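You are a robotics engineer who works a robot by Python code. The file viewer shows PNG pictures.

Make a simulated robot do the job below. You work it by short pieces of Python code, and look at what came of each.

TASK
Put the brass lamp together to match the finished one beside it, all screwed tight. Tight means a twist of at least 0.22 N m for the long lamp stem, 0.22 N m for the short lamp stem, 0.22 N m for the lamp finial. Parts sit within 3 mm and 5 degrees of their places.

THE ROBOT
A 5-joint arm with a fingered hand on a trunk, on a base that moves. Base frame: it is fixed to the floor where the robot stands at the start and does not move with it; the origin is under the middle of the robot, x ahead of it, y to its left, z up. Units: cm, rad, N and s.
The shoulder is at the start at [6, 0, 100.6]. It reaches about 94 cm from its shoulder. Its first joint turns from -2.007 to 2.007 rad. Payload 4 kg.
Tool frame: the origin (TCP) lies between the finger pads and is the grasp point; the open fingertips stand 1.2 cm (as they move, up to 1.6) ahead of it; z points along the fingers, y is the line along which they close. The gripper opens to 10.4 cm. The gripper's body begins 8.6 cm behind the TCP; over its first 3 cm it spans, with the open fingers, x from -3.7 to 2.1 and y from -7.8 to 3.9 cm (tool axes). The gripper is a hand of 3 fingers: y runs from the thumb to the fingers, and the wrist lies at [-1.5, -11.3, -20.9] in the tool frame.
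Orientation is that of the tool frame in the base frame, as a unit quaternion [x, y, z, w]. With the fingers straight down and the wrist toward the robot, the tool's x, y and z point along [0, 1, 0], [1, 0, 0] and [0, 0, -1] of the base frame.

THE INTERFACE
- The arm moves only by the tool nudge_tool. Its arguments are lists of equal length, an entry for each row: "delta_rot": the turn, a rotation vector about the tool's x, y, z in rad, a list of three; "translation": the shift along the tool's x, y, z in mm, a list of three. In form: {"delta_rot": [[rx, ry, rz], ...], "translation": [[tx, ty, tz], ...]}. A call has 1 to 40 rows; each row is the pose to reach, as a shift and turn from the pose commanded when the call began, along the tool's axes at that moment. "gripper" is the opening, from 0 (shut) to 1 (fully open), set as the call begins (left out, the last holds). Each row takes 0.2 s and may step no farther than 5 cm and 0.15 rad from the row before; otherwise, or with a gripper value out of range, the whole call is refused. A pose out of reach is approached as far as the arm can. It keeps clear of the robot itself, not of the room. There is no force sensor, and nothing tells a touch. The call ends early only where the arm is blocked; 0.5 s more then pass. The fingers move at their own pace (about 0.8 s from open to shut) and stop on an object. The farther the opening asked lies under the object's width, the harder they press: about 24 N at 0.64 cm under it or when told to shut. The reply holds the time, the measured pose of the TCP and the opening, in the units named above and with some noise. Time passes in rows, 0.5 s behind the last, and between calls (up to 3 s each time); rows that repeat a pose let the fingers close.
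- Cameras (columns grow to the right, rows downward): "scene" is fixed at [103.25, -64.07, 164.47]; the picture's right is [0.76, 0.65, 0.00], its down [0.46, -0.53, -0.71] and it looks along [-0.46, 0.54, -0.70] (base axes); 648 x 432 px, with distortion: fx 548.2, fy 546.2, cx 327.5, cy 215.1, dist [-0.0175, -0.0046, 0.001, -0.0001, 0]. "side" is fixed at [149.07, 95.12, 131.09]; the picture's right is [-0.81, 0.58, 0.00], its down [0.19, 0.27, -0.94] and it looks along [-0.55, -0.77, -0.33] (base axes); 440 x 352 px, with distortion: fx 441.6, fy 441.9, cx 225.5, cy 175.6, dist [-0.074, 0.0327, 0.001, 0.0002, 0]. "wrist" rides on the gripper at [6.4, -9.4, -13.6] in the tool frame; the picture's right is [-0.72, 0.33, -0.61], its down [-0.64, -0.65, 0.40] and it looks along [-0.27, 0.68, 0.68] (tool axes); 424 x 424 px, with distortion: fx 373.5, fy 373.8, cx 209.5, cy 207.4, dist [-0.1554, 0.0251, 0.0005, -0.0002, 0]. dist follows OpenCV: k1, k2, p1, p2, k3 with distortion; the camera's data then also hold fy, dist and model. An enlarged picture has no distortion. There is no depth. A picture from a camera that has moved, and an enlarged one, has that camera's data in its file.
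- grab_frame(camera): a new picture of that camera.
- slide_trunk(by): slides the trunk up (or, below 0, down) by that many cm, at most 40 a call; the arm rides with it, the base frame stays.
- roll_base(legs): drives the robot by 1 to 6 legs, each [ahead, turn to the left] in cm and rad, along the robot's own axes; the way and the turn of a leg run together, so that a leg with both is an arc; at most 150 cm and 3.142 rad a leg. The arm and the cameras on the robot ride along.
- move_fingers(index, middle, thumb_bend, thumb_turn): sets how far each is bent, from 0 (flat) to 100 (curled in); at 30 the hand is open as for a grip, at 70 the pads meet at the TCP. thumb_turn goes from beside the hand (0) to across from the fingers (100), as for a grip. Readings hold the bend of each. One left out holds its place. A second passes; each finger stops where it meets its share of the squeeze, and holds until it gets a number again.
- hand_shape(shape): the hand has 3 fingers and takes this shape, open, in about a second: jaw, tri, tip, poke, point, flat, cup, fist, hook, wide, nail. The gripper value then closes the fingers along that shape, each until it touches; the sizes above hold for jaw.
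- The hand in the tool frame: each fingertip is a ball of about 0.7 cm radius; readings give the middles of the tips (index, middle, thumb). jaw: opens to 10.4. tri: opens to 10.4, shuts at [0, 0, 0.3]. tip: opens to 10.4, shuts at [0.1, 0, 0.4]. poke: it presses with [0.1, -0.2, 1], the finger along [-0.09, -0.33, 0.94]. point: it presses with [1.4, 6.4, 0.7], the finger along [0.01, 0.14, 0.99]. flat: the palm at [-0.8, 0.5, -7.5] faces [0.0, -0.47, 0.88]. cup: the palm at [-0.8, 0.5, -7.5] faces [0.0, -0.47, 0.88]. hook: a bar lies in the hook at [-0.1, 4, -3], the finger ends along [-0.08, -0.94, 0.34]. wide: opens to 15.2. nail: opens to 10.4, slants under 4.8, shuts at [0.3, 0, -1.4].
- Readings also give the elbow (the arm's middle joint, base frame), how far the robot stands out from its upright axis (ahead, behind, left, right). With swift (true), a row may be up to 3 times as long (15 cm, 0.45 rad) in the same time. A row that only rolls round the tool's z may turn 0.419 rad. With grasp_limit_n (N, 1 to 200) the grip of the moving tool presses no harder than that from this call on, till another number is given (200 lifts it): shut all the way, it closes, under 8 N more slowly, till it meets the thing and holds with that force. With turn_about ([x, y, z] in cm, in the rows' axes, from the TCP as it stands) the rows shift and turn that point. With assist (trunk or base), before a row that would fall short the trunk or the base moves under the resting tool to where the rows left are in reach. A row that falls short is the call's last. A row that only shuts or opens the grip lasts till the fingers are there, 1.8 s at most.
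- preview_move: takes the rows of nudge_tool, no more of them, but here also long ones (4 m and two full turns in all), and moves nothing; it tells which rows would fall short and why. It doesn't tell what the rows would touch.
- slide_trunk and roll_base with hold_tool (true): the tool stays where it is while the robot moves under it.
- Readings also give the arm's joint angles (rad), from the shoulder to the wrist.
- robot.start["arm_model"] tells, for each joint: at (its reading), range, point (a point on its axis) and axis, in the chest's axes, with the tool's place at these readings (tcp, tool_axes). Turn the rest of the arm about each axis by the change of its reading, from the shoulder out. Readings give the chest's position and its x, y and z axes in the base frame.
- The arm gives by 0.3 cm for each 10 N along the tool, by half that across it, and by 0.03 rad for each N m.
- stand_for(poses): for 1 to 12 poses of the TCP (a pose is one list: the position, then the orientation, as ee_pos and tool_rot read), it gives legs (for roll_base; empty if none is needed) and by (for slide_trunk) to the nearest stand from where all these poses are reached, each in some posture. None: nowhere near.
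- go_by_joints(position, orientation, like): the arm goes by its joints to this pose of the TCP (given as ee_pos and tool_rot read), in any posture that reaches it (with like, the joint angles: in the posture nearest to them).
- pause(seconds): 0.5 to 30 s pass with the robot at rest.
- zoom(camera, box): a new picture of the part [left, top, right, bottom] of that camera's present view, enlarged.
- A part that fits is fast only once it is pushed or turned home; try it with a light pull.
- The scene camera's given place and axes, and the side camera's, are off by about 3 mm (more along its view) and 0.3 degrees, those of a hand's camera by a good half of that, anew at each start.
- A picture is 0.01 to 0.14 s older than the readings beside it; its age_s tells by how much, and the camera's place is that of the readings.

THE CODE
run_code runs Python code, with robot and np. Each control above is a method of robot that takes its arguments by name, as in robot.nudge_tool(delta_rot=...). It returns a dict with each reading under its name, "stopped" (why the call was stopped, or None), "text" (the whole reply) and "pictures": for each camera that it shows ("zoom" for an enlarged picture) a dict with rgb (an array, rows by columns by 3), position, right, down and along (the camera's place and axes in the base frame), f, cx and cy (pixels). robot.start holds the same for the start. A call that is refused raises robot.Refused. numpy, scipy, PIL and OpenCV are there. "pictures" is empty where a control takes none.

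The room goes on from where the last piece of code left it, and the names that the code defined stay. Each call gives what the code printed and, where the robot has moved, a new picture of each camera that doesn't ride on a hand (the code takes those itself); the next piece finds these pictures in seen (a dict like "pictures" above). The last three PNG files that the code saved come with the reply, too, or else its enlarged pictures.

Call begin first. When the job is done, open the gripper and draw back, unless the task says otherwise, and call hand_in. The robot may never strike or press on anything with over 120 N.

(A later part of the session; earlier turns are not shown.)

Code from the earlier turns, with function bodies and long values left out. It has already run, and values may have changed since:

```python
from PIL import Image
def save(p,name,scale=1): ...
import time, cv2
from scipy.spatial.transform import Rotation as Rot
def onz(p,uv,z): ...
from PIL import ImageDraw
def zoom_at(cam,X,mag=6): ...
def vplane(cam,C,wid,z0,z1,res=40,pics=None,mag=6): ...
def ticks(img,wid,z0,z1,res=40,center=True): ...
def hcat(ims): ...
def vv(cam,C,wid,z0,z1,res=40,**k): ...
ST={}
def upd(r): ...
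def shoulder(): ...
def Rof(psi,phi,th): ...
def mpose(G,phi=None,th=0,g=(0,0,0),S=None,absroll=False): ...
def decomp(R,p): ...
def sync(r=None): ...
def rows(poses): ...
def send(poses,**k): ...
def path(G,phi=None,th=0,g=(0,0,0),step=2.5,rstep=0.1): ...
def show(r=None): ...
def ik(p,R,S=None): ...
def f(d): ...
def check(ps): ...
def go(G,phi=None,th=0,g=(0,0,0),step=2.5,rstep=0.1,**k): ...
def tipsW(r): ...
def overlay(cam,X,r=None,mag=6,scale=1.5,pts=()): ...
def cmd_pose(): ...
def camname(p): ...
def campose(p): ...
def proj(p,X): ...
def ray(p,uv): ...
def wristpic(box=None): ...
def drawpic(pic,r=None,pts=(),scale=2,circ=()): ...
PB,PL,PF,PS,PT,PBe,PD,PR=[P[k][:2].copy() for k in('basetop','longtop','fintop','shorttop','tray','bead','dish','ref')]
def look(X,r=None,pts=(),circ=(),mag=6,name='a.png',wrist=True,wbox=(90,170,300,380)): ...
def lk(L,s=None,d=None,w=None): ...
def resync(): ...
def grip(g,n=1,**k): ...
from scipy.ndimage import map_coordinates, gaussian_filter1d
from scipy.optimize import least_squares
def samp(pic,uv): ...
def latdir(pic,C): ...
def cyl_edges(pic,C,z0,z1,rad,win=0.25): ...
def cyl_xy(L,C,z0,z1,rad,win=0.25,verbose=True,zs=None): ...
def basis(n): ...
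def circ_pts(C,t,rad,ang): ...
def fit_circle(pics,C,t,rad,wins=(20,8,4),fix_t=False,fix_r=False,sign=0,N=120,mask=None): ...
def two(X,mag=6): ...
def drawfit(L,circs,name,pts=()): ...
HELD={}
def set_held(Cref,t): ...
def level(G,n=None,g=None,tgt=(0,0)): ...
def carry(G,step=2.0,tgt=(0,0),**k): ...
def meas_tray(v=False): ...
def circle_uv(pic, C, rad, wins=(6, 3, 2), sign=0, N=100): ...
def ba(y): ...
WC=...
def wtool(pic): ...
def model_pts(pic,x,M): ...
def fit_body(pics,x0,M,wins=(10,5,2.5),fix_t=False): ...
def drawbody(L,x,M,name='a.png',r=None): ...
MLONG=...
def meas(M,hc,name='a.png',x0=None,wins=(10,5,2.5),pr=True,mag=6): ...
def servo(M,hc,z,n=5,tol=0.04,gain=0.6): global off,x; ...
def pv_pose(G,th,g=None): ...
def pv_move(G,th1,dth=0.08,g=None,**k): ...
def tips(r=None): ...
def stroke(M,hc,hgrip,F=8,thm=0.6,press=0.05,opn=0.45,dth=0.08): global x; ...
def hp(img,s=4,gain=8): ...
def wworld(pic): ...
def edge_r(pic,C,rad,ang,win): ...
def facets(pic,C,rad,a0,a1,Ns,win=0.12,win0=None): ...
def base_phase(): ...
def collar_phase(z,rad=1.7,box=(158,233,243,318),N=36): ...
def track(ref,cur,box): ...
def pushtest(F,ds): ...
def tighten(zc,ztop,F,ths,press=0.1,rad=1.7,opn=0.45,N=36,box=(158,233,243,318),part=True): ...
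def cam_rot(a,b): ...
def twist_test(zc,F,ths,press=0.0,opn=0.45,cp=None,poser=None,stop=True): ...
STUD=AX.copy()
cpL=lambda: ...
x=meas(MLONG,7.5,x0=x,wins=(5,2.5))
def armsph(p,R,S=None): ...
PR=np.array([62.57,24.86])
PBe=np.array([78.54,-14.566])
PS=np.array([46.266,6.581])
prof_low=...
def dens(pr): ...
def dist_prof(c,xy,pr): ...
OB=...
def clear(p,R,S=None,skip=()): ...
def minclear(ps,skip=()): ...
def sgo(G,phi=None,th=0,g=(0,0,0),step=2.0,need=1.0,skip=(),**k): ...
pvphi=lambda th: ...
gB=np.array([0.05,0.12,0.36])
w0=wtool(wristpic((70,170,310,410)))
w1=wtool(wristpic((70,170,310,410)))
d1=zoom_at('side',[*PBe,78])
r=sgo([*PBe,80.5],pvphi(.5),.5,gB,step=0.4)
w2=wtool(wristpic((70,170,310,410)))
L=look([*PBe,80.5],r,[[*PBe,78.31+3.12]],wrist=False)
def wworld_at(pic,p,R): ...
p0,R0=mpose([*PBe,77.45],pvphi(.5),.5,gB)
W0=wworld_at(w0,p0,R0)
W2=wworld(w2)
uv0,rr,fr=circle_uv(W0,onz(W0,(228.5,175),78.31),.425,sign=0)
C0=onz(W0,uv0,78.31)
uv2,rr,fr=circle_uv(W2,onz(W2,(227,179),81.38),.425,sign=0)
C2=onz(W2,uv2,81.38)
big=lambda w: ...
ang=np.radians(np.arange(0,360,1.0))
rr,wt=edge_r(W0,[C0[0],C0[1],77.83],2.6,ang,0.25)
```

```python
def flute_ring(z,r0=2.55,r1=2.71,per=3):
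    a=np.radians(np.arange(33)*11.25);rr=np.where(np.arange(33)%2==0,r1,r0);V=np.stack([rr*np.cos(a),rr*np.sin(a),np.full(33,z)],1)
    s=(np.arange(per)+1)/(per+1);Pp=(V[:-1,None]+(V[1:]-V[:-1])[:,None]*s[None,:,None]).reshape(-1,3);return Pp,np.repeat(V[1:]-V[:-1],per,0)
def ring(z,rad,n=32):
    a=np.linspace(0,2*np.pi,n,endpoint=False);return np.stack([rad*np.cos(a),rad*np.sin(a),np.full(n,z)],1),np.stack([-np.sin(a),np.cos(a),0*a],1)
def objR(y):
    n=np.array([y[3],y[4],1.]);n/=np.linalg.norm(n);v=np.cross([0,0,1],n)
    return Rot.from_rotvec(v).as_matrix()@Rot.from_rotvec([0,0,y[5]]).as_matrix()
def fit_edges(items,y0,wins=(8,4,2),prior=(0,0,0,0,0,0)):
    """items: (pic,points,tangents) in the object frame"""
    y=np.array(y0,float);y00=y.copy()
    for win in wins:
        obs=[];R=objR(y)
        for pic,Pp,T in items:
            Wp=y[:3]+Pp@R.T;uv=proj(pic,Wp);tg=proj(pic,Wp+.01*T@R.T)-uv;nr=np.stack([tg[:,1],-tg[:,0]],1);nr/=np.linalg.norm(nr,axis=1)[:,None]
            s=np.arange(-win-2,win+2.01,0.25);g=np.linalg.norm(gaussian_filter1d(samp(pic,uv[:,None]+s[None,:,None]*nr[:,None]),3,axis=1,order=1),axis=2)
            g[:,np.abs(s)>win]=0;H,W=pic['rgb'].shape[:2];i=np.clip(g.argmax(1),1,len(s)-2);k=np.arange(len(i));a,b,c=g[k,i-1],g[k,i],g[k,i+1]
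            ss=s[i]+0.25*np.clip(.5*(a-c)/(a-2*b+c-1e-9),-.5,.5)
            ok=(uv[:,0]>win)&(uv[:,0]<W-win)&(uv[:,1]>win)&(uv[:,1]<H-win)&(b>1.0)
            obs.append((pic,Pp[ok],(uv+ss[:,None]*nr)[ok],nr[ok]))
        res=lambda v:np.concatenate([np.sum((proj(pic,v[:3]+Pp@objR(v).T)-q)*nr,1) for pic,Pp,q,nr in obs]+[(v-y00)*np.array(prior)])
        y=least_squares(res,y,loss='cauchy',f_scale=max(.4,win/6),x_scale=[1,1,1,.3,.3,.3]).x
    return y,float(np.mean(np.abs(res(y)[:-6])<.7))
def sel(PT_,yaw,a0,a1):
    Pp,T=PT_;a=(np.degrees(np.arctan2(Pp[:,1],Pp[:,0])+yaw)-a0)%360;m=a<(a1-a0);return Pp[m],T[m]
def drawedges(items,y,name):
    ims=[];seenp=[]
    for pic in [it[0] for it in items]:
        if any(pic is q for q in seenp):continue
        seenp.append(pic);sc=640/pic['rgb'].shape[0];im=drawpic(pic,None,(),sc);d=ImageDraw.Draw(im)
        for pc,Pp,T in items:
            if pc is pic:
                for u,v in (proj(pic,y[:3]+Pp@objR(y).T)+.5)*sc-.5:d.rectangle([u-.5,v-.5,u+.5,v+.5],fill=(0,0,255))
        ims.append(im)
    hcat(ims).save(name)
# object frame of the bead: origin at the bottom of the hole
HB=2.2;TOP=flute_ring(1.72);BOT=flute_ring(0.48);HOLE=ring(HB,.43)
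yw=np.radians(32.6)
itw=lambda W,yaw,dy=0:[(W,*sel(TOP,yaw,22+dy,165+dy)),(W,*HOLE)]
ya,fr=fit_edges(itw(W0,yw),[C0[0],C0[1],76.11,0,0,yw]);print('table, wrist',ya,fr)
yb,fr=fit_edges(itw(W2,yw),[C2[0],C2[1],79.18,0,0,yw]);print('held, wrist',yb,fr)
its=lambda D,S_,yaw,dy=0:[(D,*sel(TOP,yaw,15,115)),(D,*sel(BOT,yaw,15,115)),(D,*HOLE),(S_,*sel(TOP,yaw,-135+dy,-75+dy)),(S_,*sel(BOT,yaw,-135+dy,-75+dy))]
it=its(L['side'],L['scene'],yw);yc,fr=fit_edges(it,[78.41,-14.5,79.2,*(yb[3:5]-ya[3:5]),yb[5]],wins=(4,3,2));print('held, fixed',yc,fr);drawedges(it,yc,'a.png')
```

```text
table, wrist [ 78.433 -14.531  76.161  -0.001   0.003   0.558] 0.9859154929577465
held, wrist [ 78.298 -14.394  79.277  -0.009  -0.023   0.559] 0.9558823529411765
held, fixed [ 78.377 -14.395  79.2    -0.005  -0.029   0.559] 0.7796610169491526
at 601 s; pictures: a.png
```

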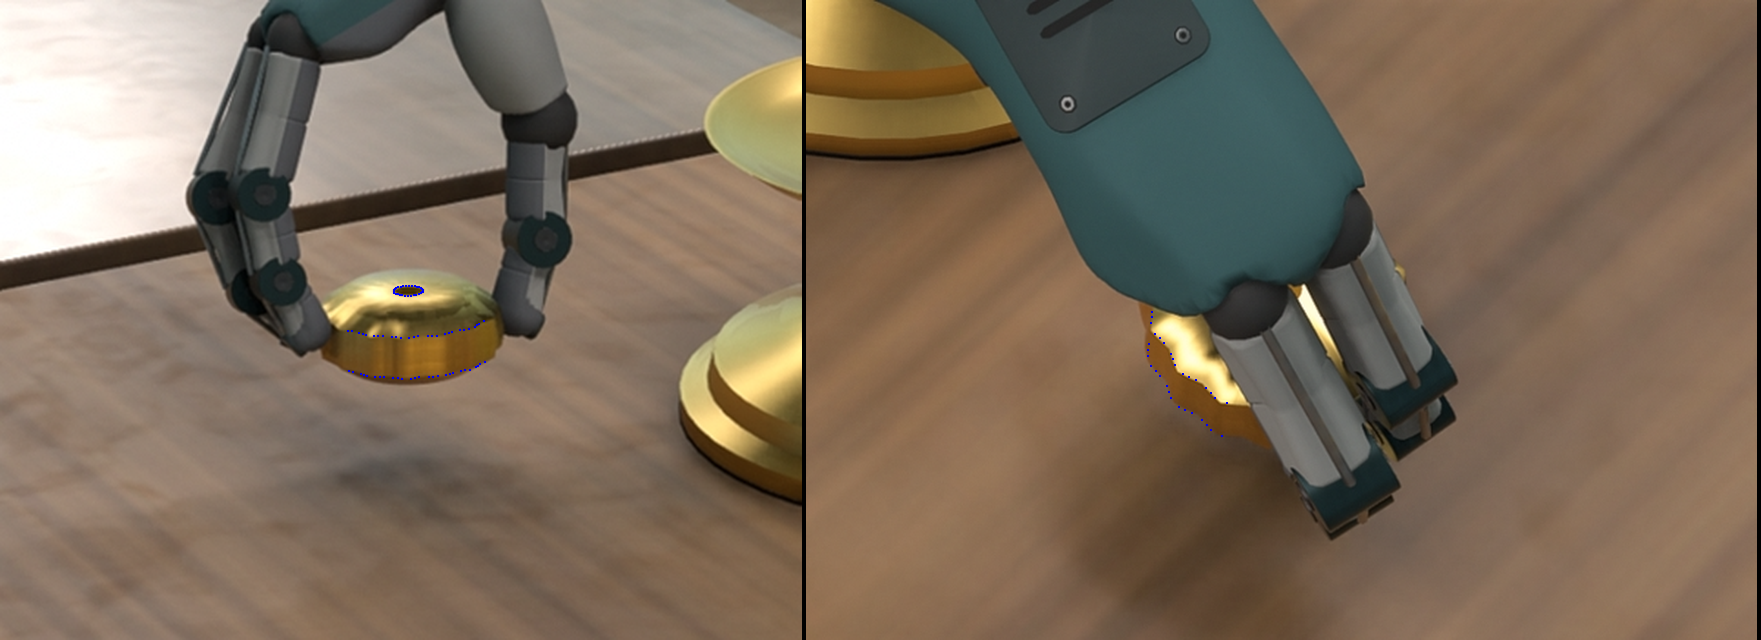

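```python
yc[3:5]=[-0.007,-0.027]
set_held(yc[:3],yc[3:5]);HELD['Ro']=ST['R'].T@objR(yc);HELD['ywaw']=0
def scarry(G,step=1.5,need=1.0,skip=(),tgt=(0,0)):
    ph,th=level(G,tgt=tgt);return sgo(G,ph,th,HELD['g'],step=step,need=need,skip=skip)
def held_y():
    R=ST['R']@HELD['Ro'];G=ST['p']+ST['R']@HELD['g'];n=ST['R']@HELD['n'];return np.array([*G,n[0]/n[2],n[1]/n[2],np.arctan2(R[1,0],R[0,0])])
def meas_bead(wins=(8,4,2)):
    y0=held_y();L=two(y0[:3]+[0,0,1]);dy=np.degrees(y0[5]-0.559)
    it=its(L['side'],L['scene'],y0[5],dy);y,fr=fit_edges(it,y0,wins,prior=(0,0,0,100,100,100));drawedges(it,y,'a.png')
    print('bottom',y[:3],'off',y[:2]-STUD,'tilt',y[3:5],'exp',y0[:3],round(fr,2));return y
scarry([78.4,-14.5,92]);scarry([78.4,-14.5,106]);resync()
x=meas(MLONG,7.5,x0=x,wins=(5,2.5),name='b.png');AX=x[:2].copy();STUD=AX+15*x[3:5]*0.5;print(STUD)
xs=fit_circle(two([*AX,101]).values(),[*AX,x[2]+12.9],[0,0],1.7,wins=(6,3),fix_t=True);print(xs)
scarry([*STUD,106],need=0.5);r=carry([*STUD,104.1],step=0.4);show();y=meas_bead()
save(wristpic((70,170,310,410)),'w.png',2)
```

```text
clear {'new': (2.5, 0), 'ref': (24.3, 0), 'short': (25.0, 11), 'fin': (23.3, 10)}
clear {'new': (7.4, 0), 'ref': (24.0, 0), 'short': (31.1, 0), 'fin': (32.2, 10)}
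resync [ 78.454 -14.678 107.623] [-0.024 -0.082 -0.103] [-0.051  0.705  0.459 -0.001]
bottom [62.7   -7.639 87.154] off [-0.002  0.005] tilt [ 0.001 -0.001] exp [62.7   -7.641 87.158] 0.93
[62.709 -7.648]
(array([ 62.728,  -7.678, 100.05 ,   0.   ,   0.   ,   1.699]), 0.20111765891290065, 0.9531914893617022)
clear {'new': (8.7, 8), 'ref': (21.4, 0), 'short': (28.0, 8), 'fin': (29.8, 8)}
t 610.9 ee [ 62.66  -8.02 105.8 ] err [-0.076 -0.154  0.067] roterr [ 0.     0.006 -0.002] toolz [ 0.086  0.271 -0.959] open 4.64 tips [[0.9, 3.03, 0.41], [-0.94, 3.01, 0.34], [-0.02, -3.18, 0.38]] q [-0.042, 0.267, 0.0, 1.902, 0.0, 0.276, 0.459] chest [-0.2, -13.97, 110.56]
bottom [ 62.737  -7.684 104.109] off [ 0.029 -0.036] tilt [ 0.001 -0.02 ] exp [ 62.709  -7.648 104.1  ] 0.77
at 611 s; pictures: scene, side, b.png, a.png, w.png
```

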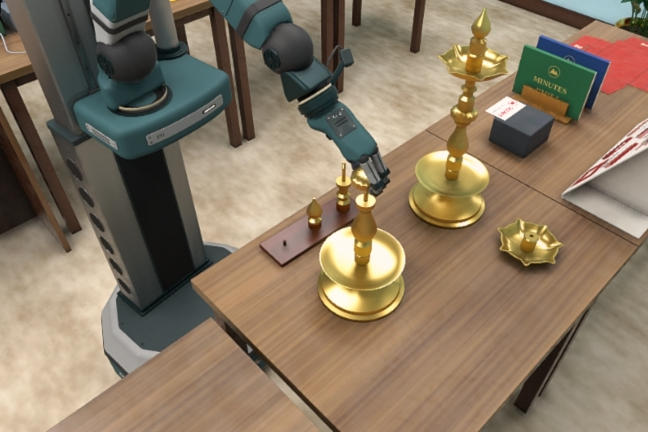

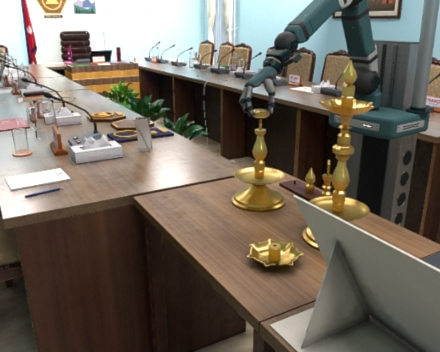

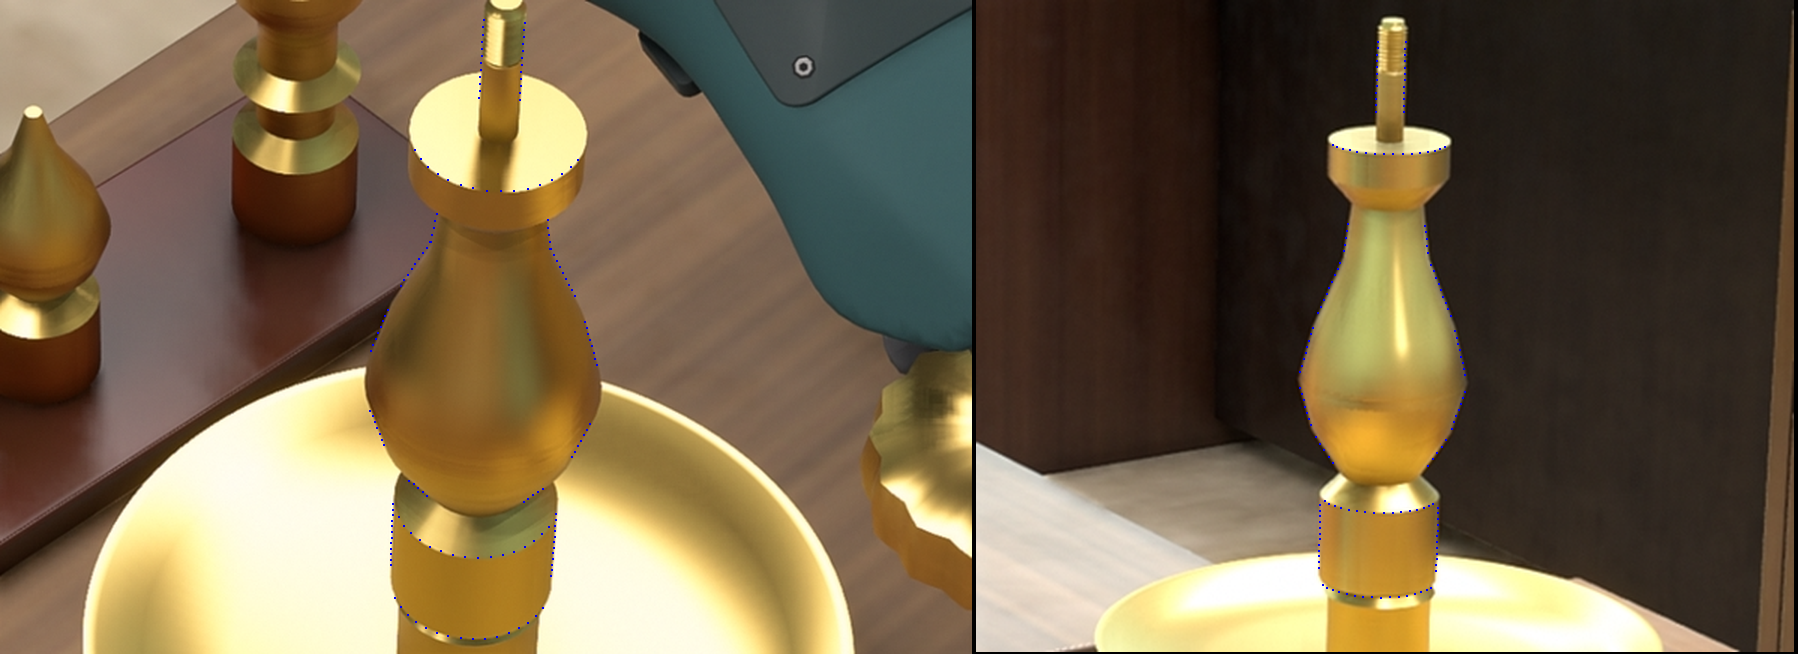

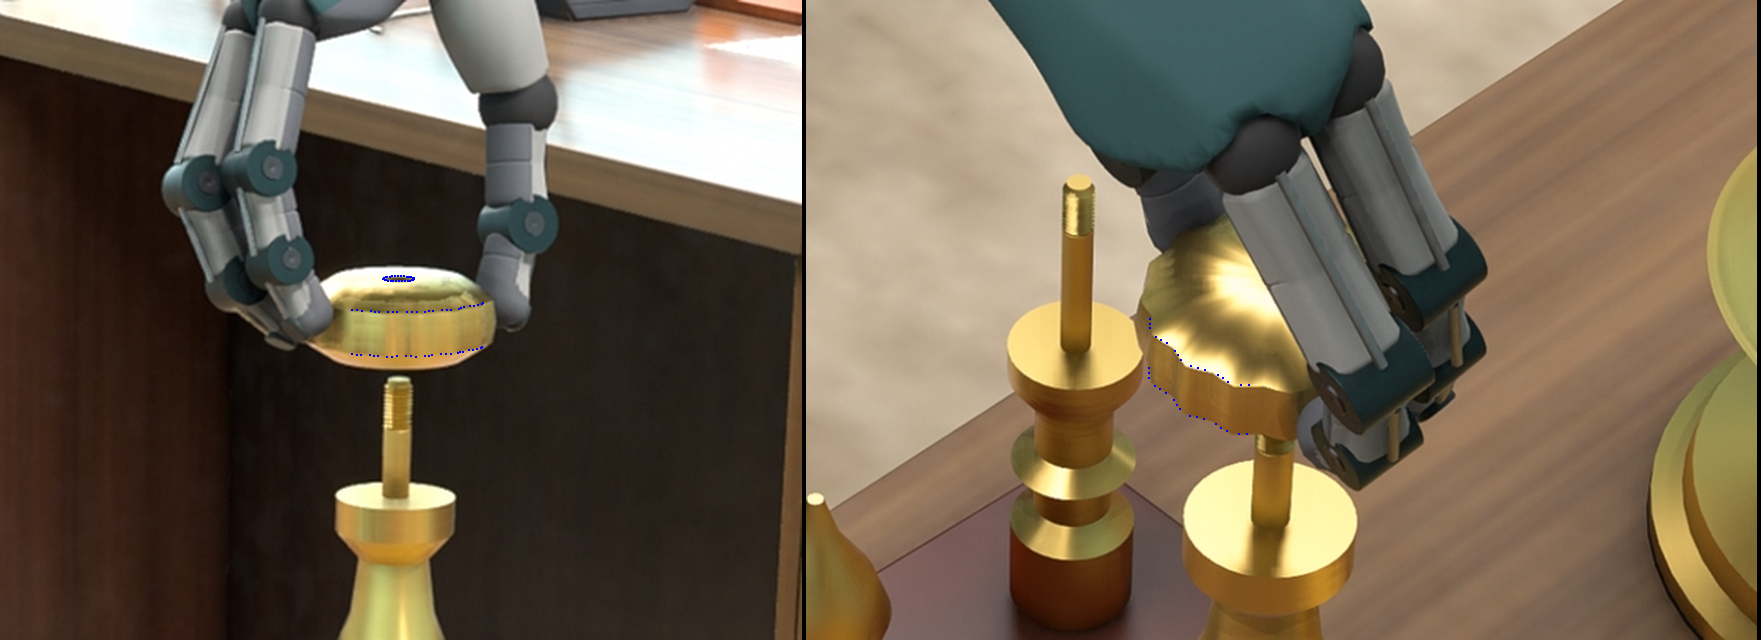

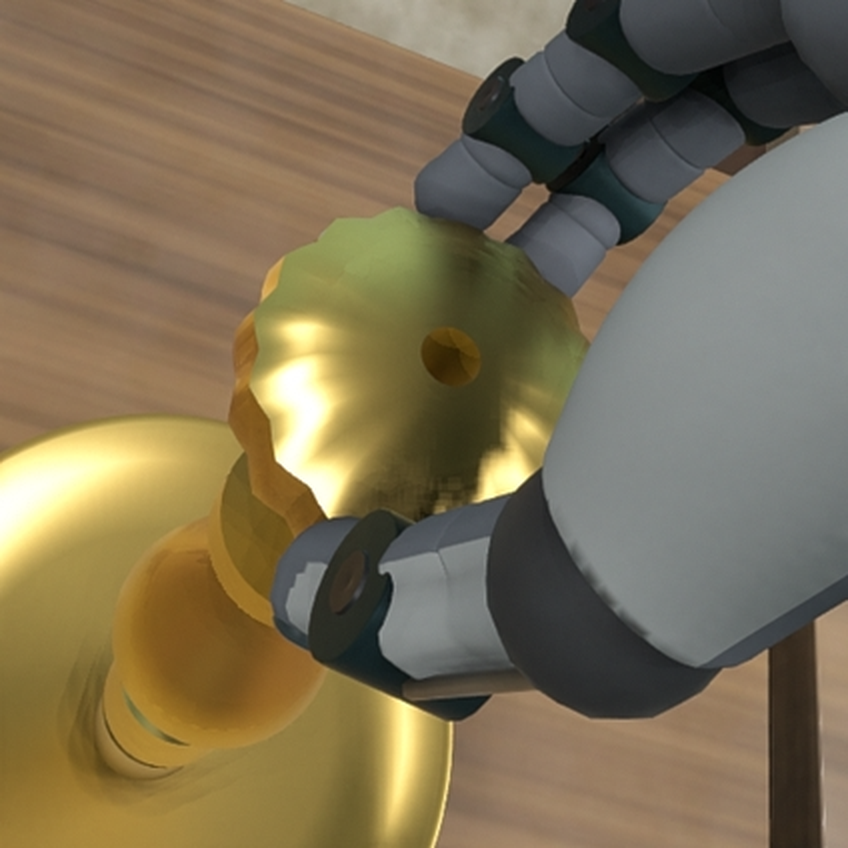

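```python
STUD=np.array([62.725,-7.675])
W=wworld(wristpic((70,170,310,410)));y0=held_y();yb,fr=fit_edges(itw(W,y0[5],np.degrees(y0[5]-0.559)),y0);print('wrist',yb,fr)
y[3:5]=(y[3:5]+yb[3:5])/2;set_held(y[:3],y[3:5]);HELD['Ro']=ST['R'].T@objR(y)
off=np.zeros(2);r=carry([*STUD,103.7],step=0.15);y=meas_bead()
for i in range(5):
    off-=0.6*(y[:2]-STUD);r=carry([*(STUD+off),103.6],step=0.15);y=meas_bead()
    if np.linalg.norm(y[:2]-STUD)<0.045:break
for z in [103.4,103.2,103.0,102.8,102.5]:
    off-=0.5*(y[:2]-STUD);r=carry([*(STUD+off),z],step=0.15);y=meas_bead()
    if y[2]-z>0.3:break
```

```text
wrist [ 62.69   -7.605 104.136  -0.012  -0.001   0.711] 0.9117647058823529
bottom [ 62.729  -7.649 103.697] off [0.004 0.026] tilt [ 0.014 -0.02 ] exp [ 62.725  -7.675 103.7  ] 0.77
bottom [ 62.767  -7.672 103.51 ] off [0.042 0.003] tilt [ 0.006 -0.015] exp [ 62.723  -7.691 103.6  ] 0.77
bottom [ 62.717  -7.646 103.289] off [-0.008  0.029] tilt [ 0.013 -0.022] exp [ 62.702  -7.692 103.4  ] 0.77
bottom [ 62.694  -7.684 103.184] off [-0.031 -0.009] tilt [ 0.007 -0.023] exp [ 62.706  -7.707 103.2  ] 0.81
bottom [ 62.705  -7.663 102.977] off [-0.02   0.012] tilt [ 0.005 -0.026] exp [ 62.722  -7.702 103.   ] 0.73
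bottom [ 62.712  -7.65  102.742] off [-0.013  0.025] tilt [ 0.001 -0.046] exp [ 62.732  -7.708 102.8  ] 0.78
bottom [ 62.668  -7.657 102.43 ] off [-0.057  0.018] tilt [ 0.001 -0.039] exp [ 62.738  -7.72  102.5  ] 0.72
at 616 s; pictures: scene, side, a.png
```

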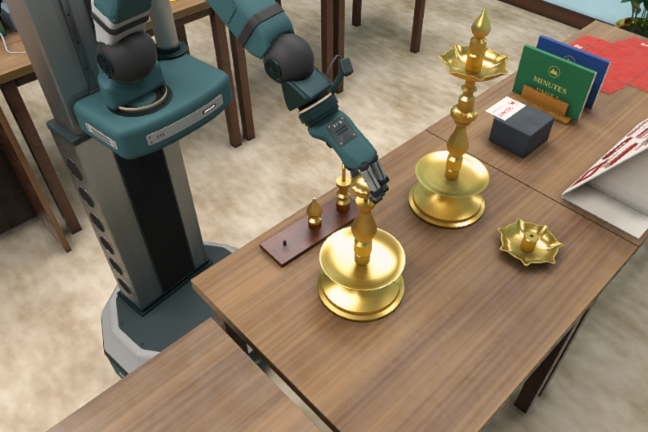

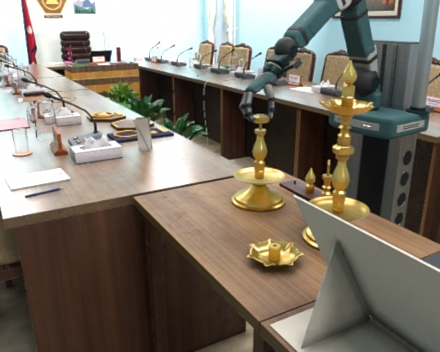

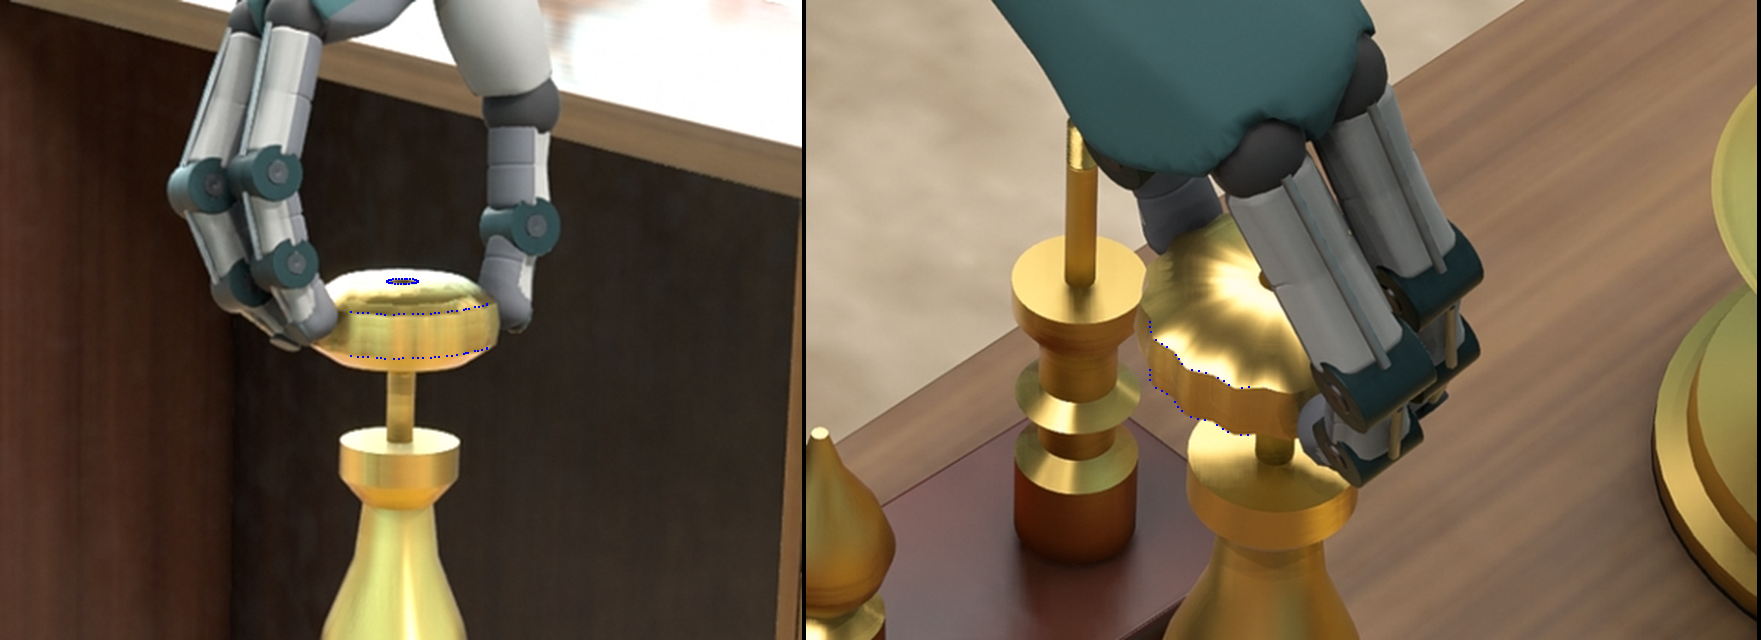

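```python
off=np.array([0.02,-0.03])
for z in [102.0,101.4,100.8,100.3,100.0]:
    r=carry([*(STUD+off),z],step=0.2,tgt=(0,0.01));y=meas_bead()
    if y[2]-z>0.35:break
if y[2]<100.3:
    r=grip(0,1,grasp_limit_n=3);r=grip(0.68,4);show()
    _,ph,th,_=decomp(ST['R'],ST['p']);go(ST['p']+[0,0,8],ph,th,step=0.8);r=go([*AX,113]);resync()
    L=two([*AX,101]);it=its(L['side'],L['scene'],y[5])+[(L['scene'],*sel(TOP,y[5],-135,35)),(L['scene'],*HOLE)]
    y,fr=fit_edges(it,y,(4,3,2));print(y,fr);drawedges(it,y,'a.png')
    hcat([vv('side',AX,8,97,105,70),vv('side',PR,8,97,105,70)]).save('b.png')
```

```text
bottom [ 62.737  -7.638 101.926] off [0.012 0.037] tilt [ 0.    -0.033] exp [ 62.745  -7.705 102.   ] 0.75
bottom [ 62.752  -7.653 101.357] off [0.027 0.022] tilt [-0.   -0.03] exp [ 62.745  -7.705 101.4  ] 0.8
bottom [ 62.71   -7.69  100.785] off [-0.015 -0.015] tilt [ 0.001 -0.016] exp [ 62.745  -7.705 100.8  ] 0.68
bottom [ 62.756  -7.652 100.193] off [0.031 0.023] tilt [-0.004 -0.022] exp [ 62.745  -7.705 100.3  ] 0.67
bottom [ 62.792  -7.622 100.029] off [0.067 0.053] tilt [ 0.002 -0.009] exp [ 62.745  -7.705 100.   ] 0.69
t 623.4 ee [ 62.75  -7.82 101.74] err [-0.007  0.033  0.113] roterr [ 0.004 -0.004 -0.005] toolz [ 0.085  0.257 -0.963] open 7.08 tips [[0.84, 4.21, 0.49], [-0.91, 4.16, 0.32], [-0.01, -4.37, 0.31]] q [-0.045, 0.332, 0.0, 1.944, 0.0, 0.164, 0.433] chest [-0.22, -13.97, 110.56]
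resync [ 62.669  -7.617 113.007] [-0.009 -0.033 -0.007] [ 0.083  0.646  0.001 -0.   ]
[ 62.768  -7.606 100.035   0.002  -0.011   0.744] 0.7046632124352331
at 628 s; pictures: scene, side, a.png, b.png
```

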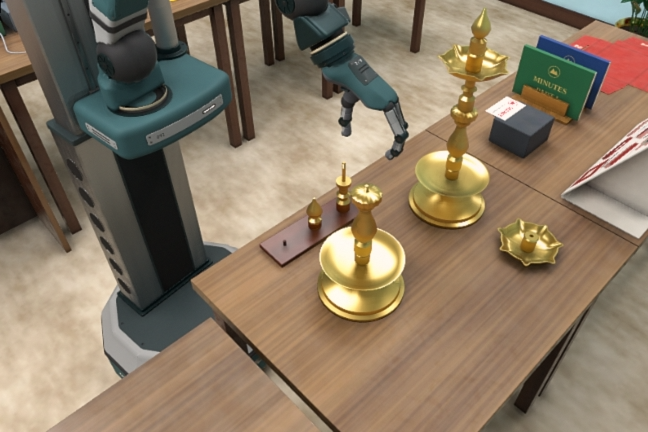

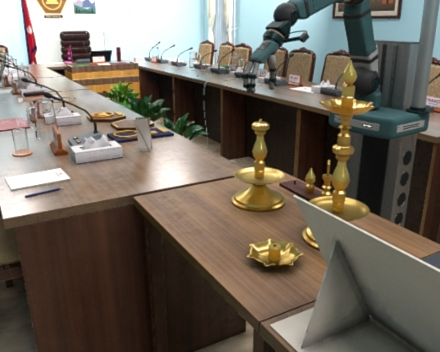

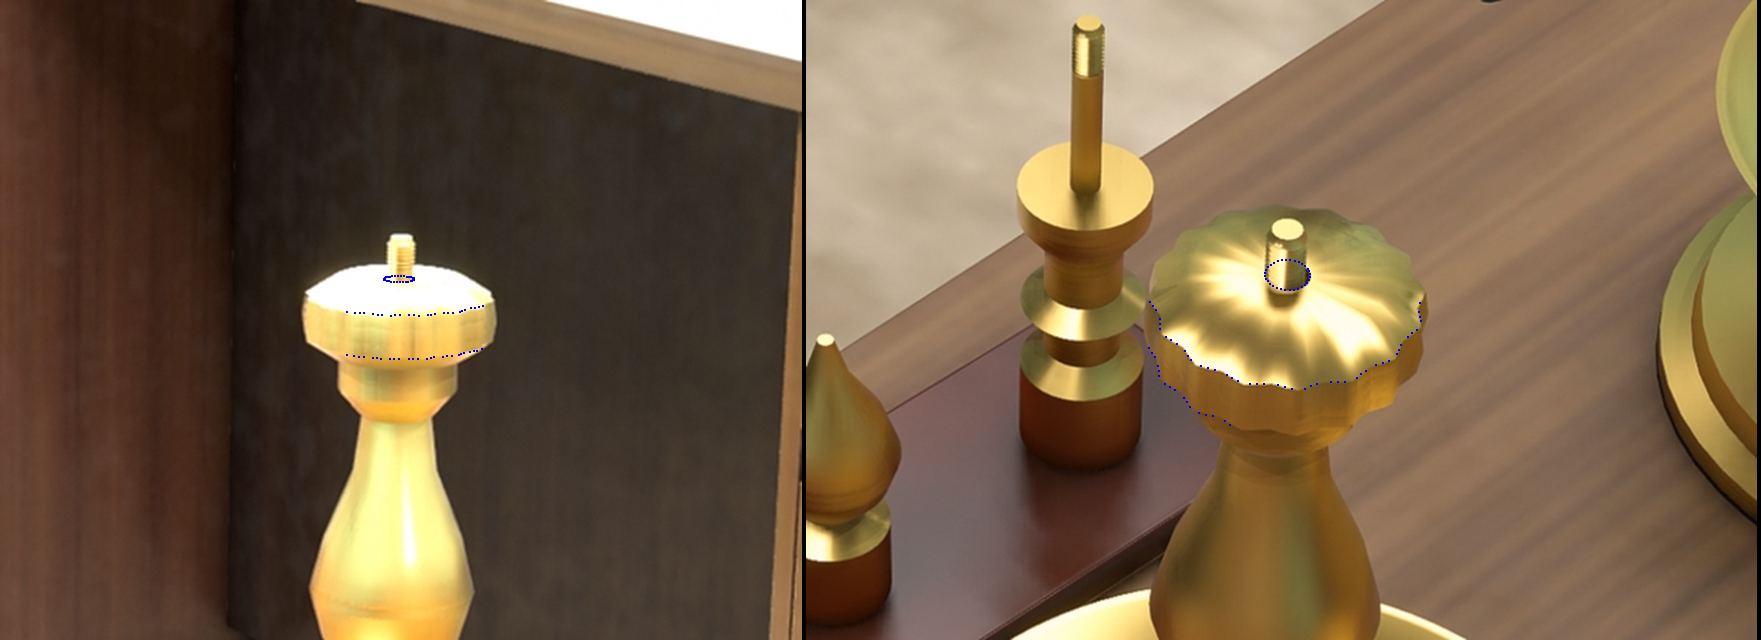

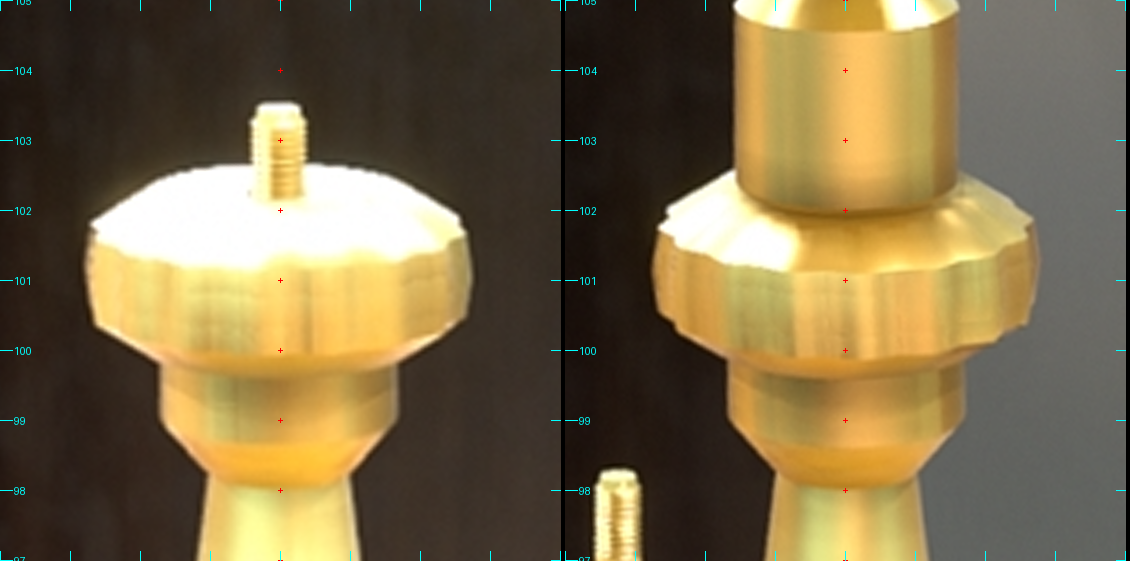

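```python
x=meas(dict(cones=MLONG['cones'][:-1],circles=MLONG['circles'][:2]),7.5,x0=x,wins=(5,2.5),name=None);AX=x[:2].copy()
Ls=two([*AX,102.8]);print(cyl_xy(Ls,AX,102.75,103.15,.385,.15,zs=(102.5,103.2)))
uvs=[circle_uv(Ls['scene'],[*AX,103.45],.3,wins=(4,2))];print(uvs,onz(Ls['scene'],uvs[0][0],103.45))
LS=two([*PS,84]);LRf=two([*PR,107])
hcat([vv('side',PS,6,76,92,55,pics=[LS['side']]),vv('scene',PS,6,75,91,55,pics=[LS['scene']]),vv('side',PR,6,101,117,55,pics=[LRf['side']]),vv('side',PF,6,76,92,55),vv('scene',PF,6,75,91,55)]).save('b.png')
for z in np.arange(102.6,110.2,.25):
    rad=np.interp(z,[102,104.8,105.4,106.4,106.9,107.4,108.7,109.7,111],[1.6,1.6,1.0,1.0,1.6,1.0,1.0,1.65,1.65])
    c,rr,_,q=cyl_edges(LRf['side'],PR,z-.03,z+.03,rad,.25);print(round(z,2),round(rr,2),end=' | ')
```

```text
bottom [62.702 -7.64  87.159] off [-0.023  0.035] tilt [ 0.001 -0.001] exp [62.7   -7.639 87.154] 0.94
cyl [62.703 -7.649] [(-0.004, 0.389, [23.200000762939453, 15.699999809265137]), (-0.006, 0.386, [34.599998474121094, 23.600000381469727])]
[62.703 -7.649]
[(array([324.773, 202.291]), np.float64(0.30246298139969385), 1.0)] [ 62.74   -7.693 103.45 ]
102.6 1.59 | 102.85 1.6 | 103.1 1.6 | 103.35 1.6 | 103.6 1.61 | 103.85 1.6 | 104.1 1.59 | 104.35 1.59 | 104.6 1.59 | 104.85 1.58 | 105.1 1.45 | 105.35 1.21 | 105.6 0.99 | 105.85 0.99 | 106.1 1.0 | 106.35 1.01 | 106.6 1.16 | 106.85 1.44 | 107.1 1.54 | 107.35 1.24 | 107.6 1.0 | 107.85 1.0 | 108.1 0.97 | 108.35 0.97 | 108.6 1.1 | 108.85 1.11 | 109.1 1.33 | 109.35 1.31 | 109.6 1.49 | 109.85 1.67 | 110.1 1.7 |
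at 628 s; pictures: b.png
```

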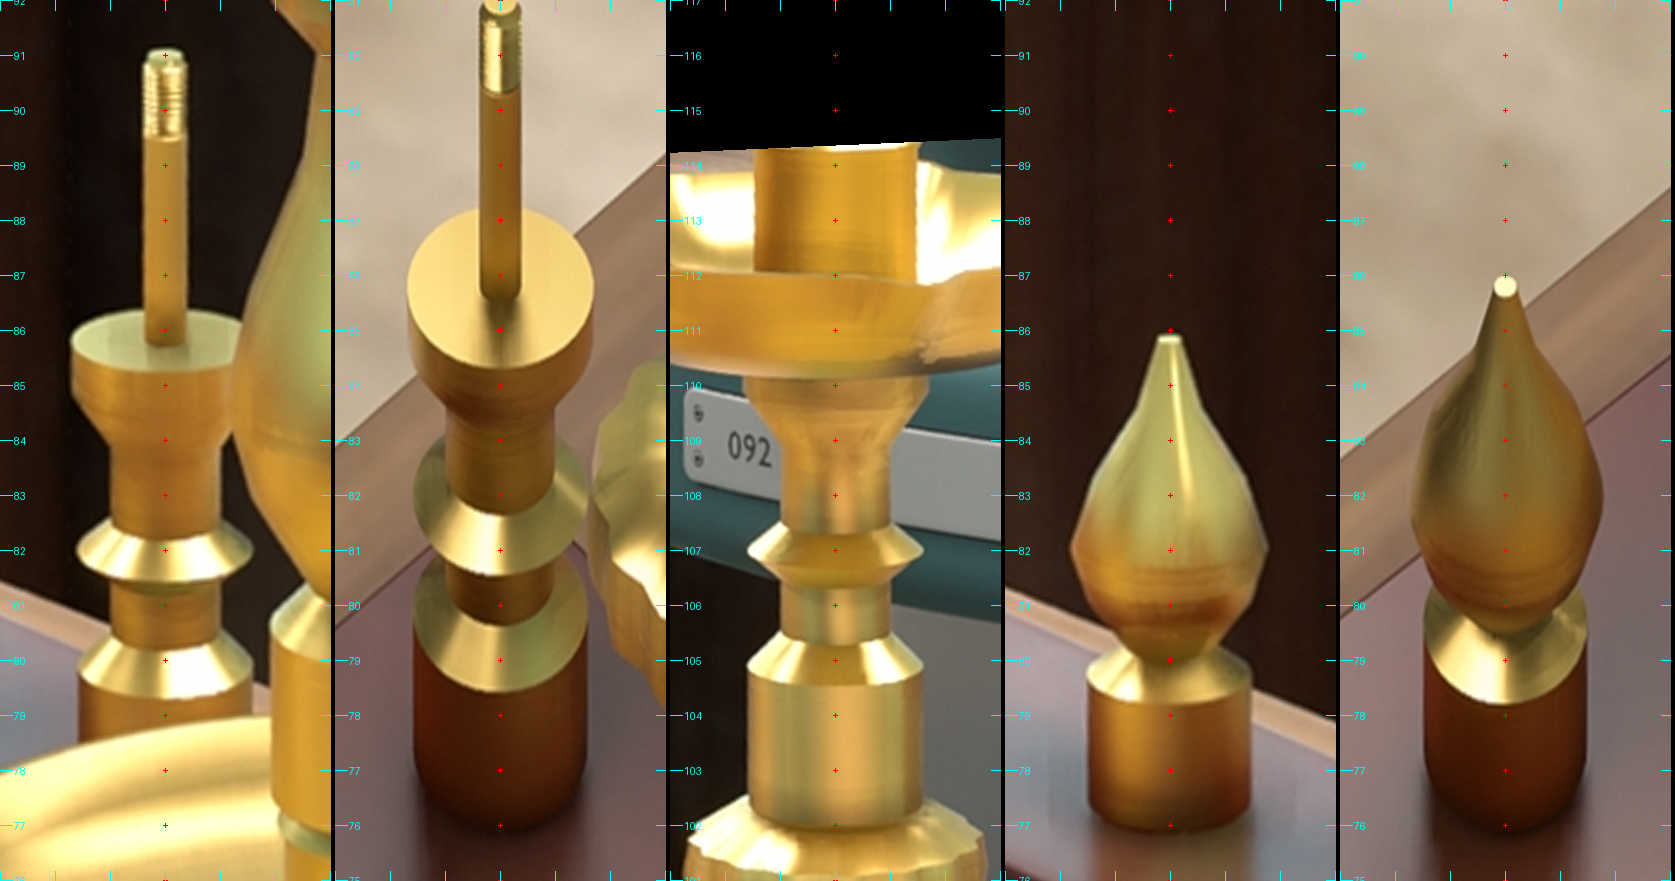

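```python
STUD=np.array([62.705,-7.65])
MSHORT=dict(cones=[(0,1.59,2.5,1.59),(0,1.59,2.5,1.59),(3.2,.99,4.0,.99),(5.2,.99,6.3,.99),(8.9,.385,12.0,.385)],circles=[(0,1.59,'front'),(2.52,1.59,'front'),(4.6,1.59,'front'),(8.42,1.69,'front')])
xs,fr=fit_body(LS.values(),[*PS,77.4,0,0],MSHORT,wins=(5,2.5));print(xs,fr);PS=xs[:2]+8*xs[3:5]*.5
OB['new']=[AX,dens(prof_low+[(100.5,2.8),(101.8,2.8),(102.3,1.7),(102.35,.4),(103.5,.4)])]
gS=np.array([0.05,0.15,0.36])
sgo([*PS,110],g=gS,gripper=0.52);r=sgo([*PS,94],g=gS,step=1.2);resync()
xs2,fr=fit_body(two([*PS,84]).values(),xs,MSHORT,wins=(5,2.5));print(xs2,fr)
assert np.linalg.norm(xs2[:3]-xs[:3])<0.1
for z in [90,87,85.45]: r=sgo([*PS,z],g=gS,step=0.5,skip=('short',))
show();L=look([*PS,86],r,[[*PS,85.82]])
W=wworld(L['wrist']);uv,rr,fr=circle_uv(W,[*PS,85.82],1.69,wins=(14,7,3));c=onz(W,uv,85.82);print('collar in tool frame by wrist cam',ST['R'].T@(c-ST['p']),rr,fr)
```

```text
[46.257  6.589 77.397  0.001 -0.001] 0.8464163822525598
clear {'new': (14.4, 8), 'ref': (14.2, 7), 'short': (24.0, 8), 'fin': (29.6, 8)}
clear {'new': (15.4, 7), 'ref': (13.4, 7), 'short': (8.3, 8), 'fin': (14.4, 8)}
resync [46.162  6.42  94.39 ] [-0.012  0.08  -0.06 ] [ 0.432  0.646 -0.001  0.001]
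[46.257  6.589 77.397  0.001 -0.001] 0.8461538461538461
clear {'new': (15.3, 7), 'ref': (17.1, 7), 'fin': (10.9, 8)}
clear {'new': (13.6, 7), 'ref': (15.4, 7), 'fin': (8.4, 8)}
clear {'new': (12.6, 7), 'ref': (14.5, 7), 'fin': (7.3, 8)}
t 639.0 ee [46.15  6.5  85.77] err [ 0.004  0.024 -0.04 ] roterr [ 0.002 -0.001  0.003] toolz [ 0.001  0.002 -1.   ] open 5.43 tips [[0.91, 3.41, 0.4], [-0.86, 3.42, 0.34], [-0.01, -3.49, 0.33]] q [-0.422, 0.475, 0.0, 2.335, 0.0, -0.318, 0.0] chest [-0.22, -13.96, 110.56]
collar in tool frame by wrist cam [ 0.2   -0.154 -0.01 ] 1.67764858310258 0.9545454545454546
at 639 s; pictures: scene, side, a.png, w.png
```

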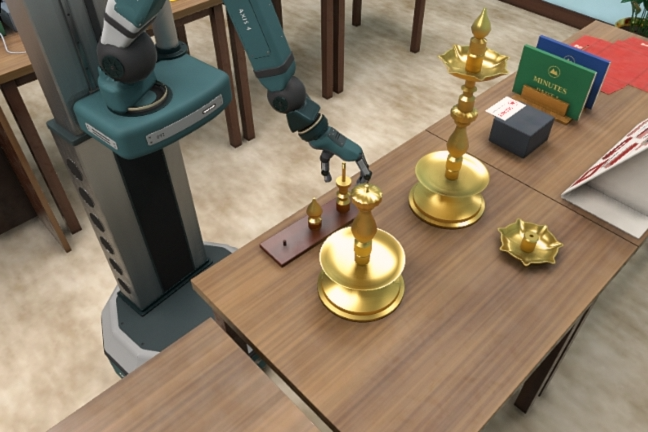

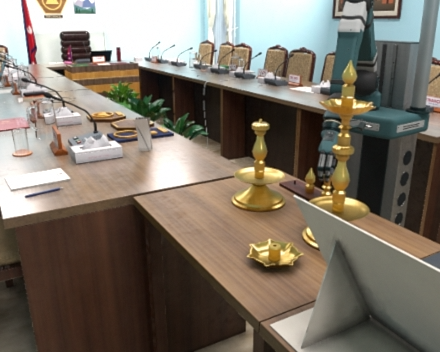

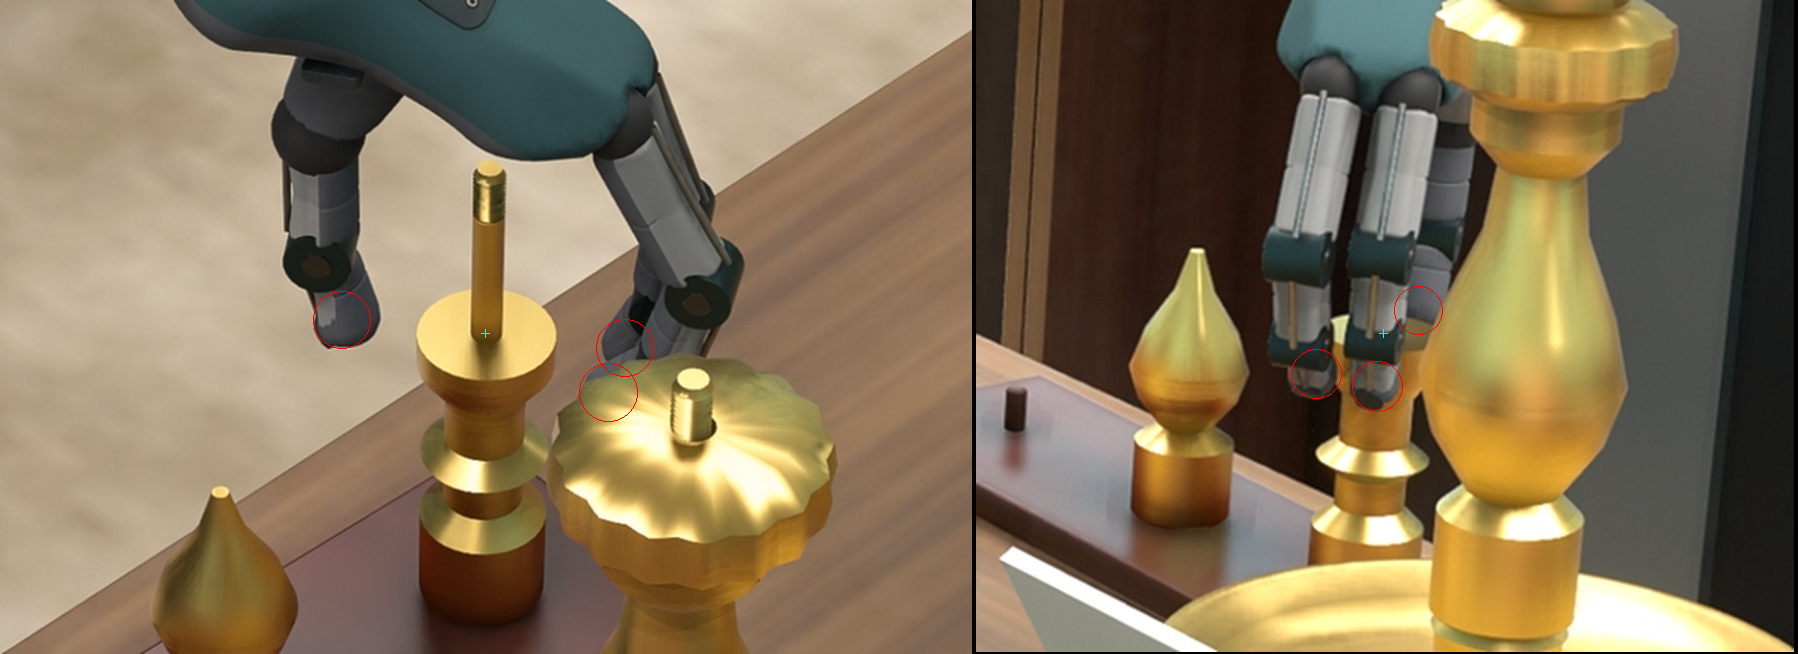

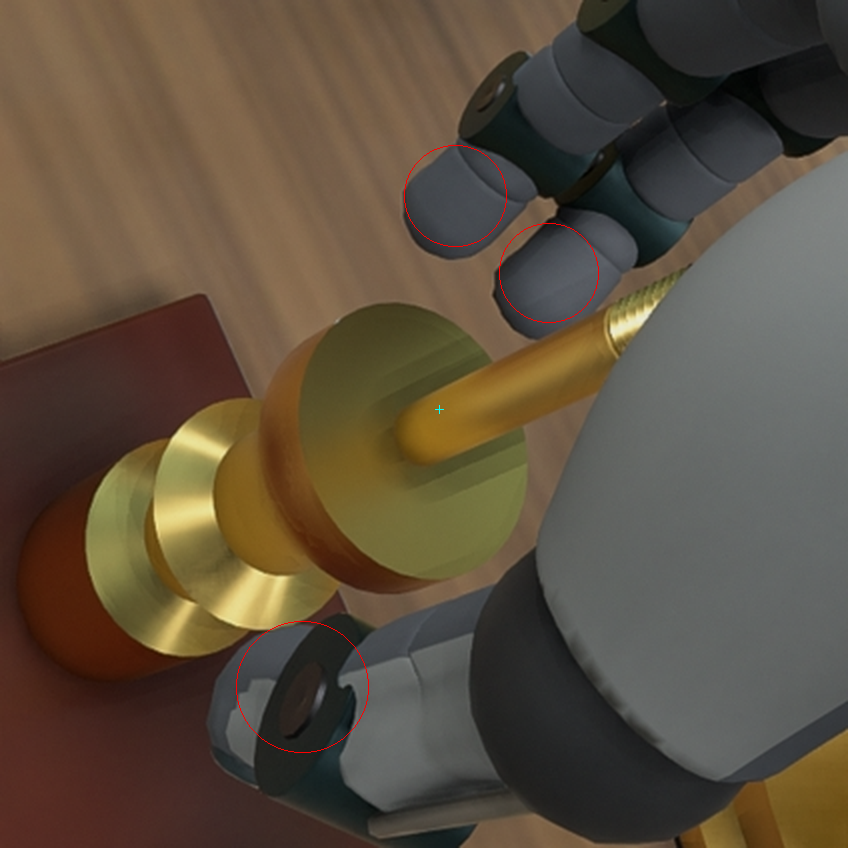

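```python
gS=np.array([0.08,0.27,0.36]);r=go([*PS,85.45],g=gS)
r=grip(0.38,3,grasp_limit_n=4);r=grip(0,4,grasp_limit_n=4);r=grip(0,2,grasp_limit_n=14);show()
r=go([*PS,86.3],g=gS,step=0.2);r=go([*PS,89],g=gS,step=0.3);show()
L=look([*PS,87],r,wrist=True,name='b.png')
xs,fr=fit_body([L['scene'],L['side']],[*PS,80.95,0,0],MSHORT);print(xs,fr);drawbody(L,xs,MSHORT)
```

```text
t 642.9 ee [45.99  6.5  85.86] err [-0.059  0.102  0.05 ] roterr [ 0.002 -0.001  0.003] toolz [ 0.001  0.002 -1.   ] open 2.68 tips [[0.89, 2.01, 0.35], [-0.86, 1.98, 0.4], [0.01, -2.23, 0.27]] q [-0.422, 0.471, 0.0, 2.342, 0.0, -0.321, -0.002] chest [-0.22, -13.96, 110.55]
t 646.6 ee [46.01  6.41 89.4 ] err [-0.039  0.012  0.04 ] roterr [ 0.001 -0.003  0.004] toolz [ 0.003  0.001 -1.   ] open 2.44 tips [[0.89, 2.01, 0.35], [-0.93, 1.93, 0.43], [0.01, -2.23, 0.27]] q [-0.421, 0.363, 0.0, 2.346, 0.0, -0.216, -0.002] chest [-0.22, -13.96, 110.56]
[46.337  6.425 80.948 -0.015  0.013] 0.8410596026490066
at 647 s; pictures: scene, side, b.png, w.png, a.png
```

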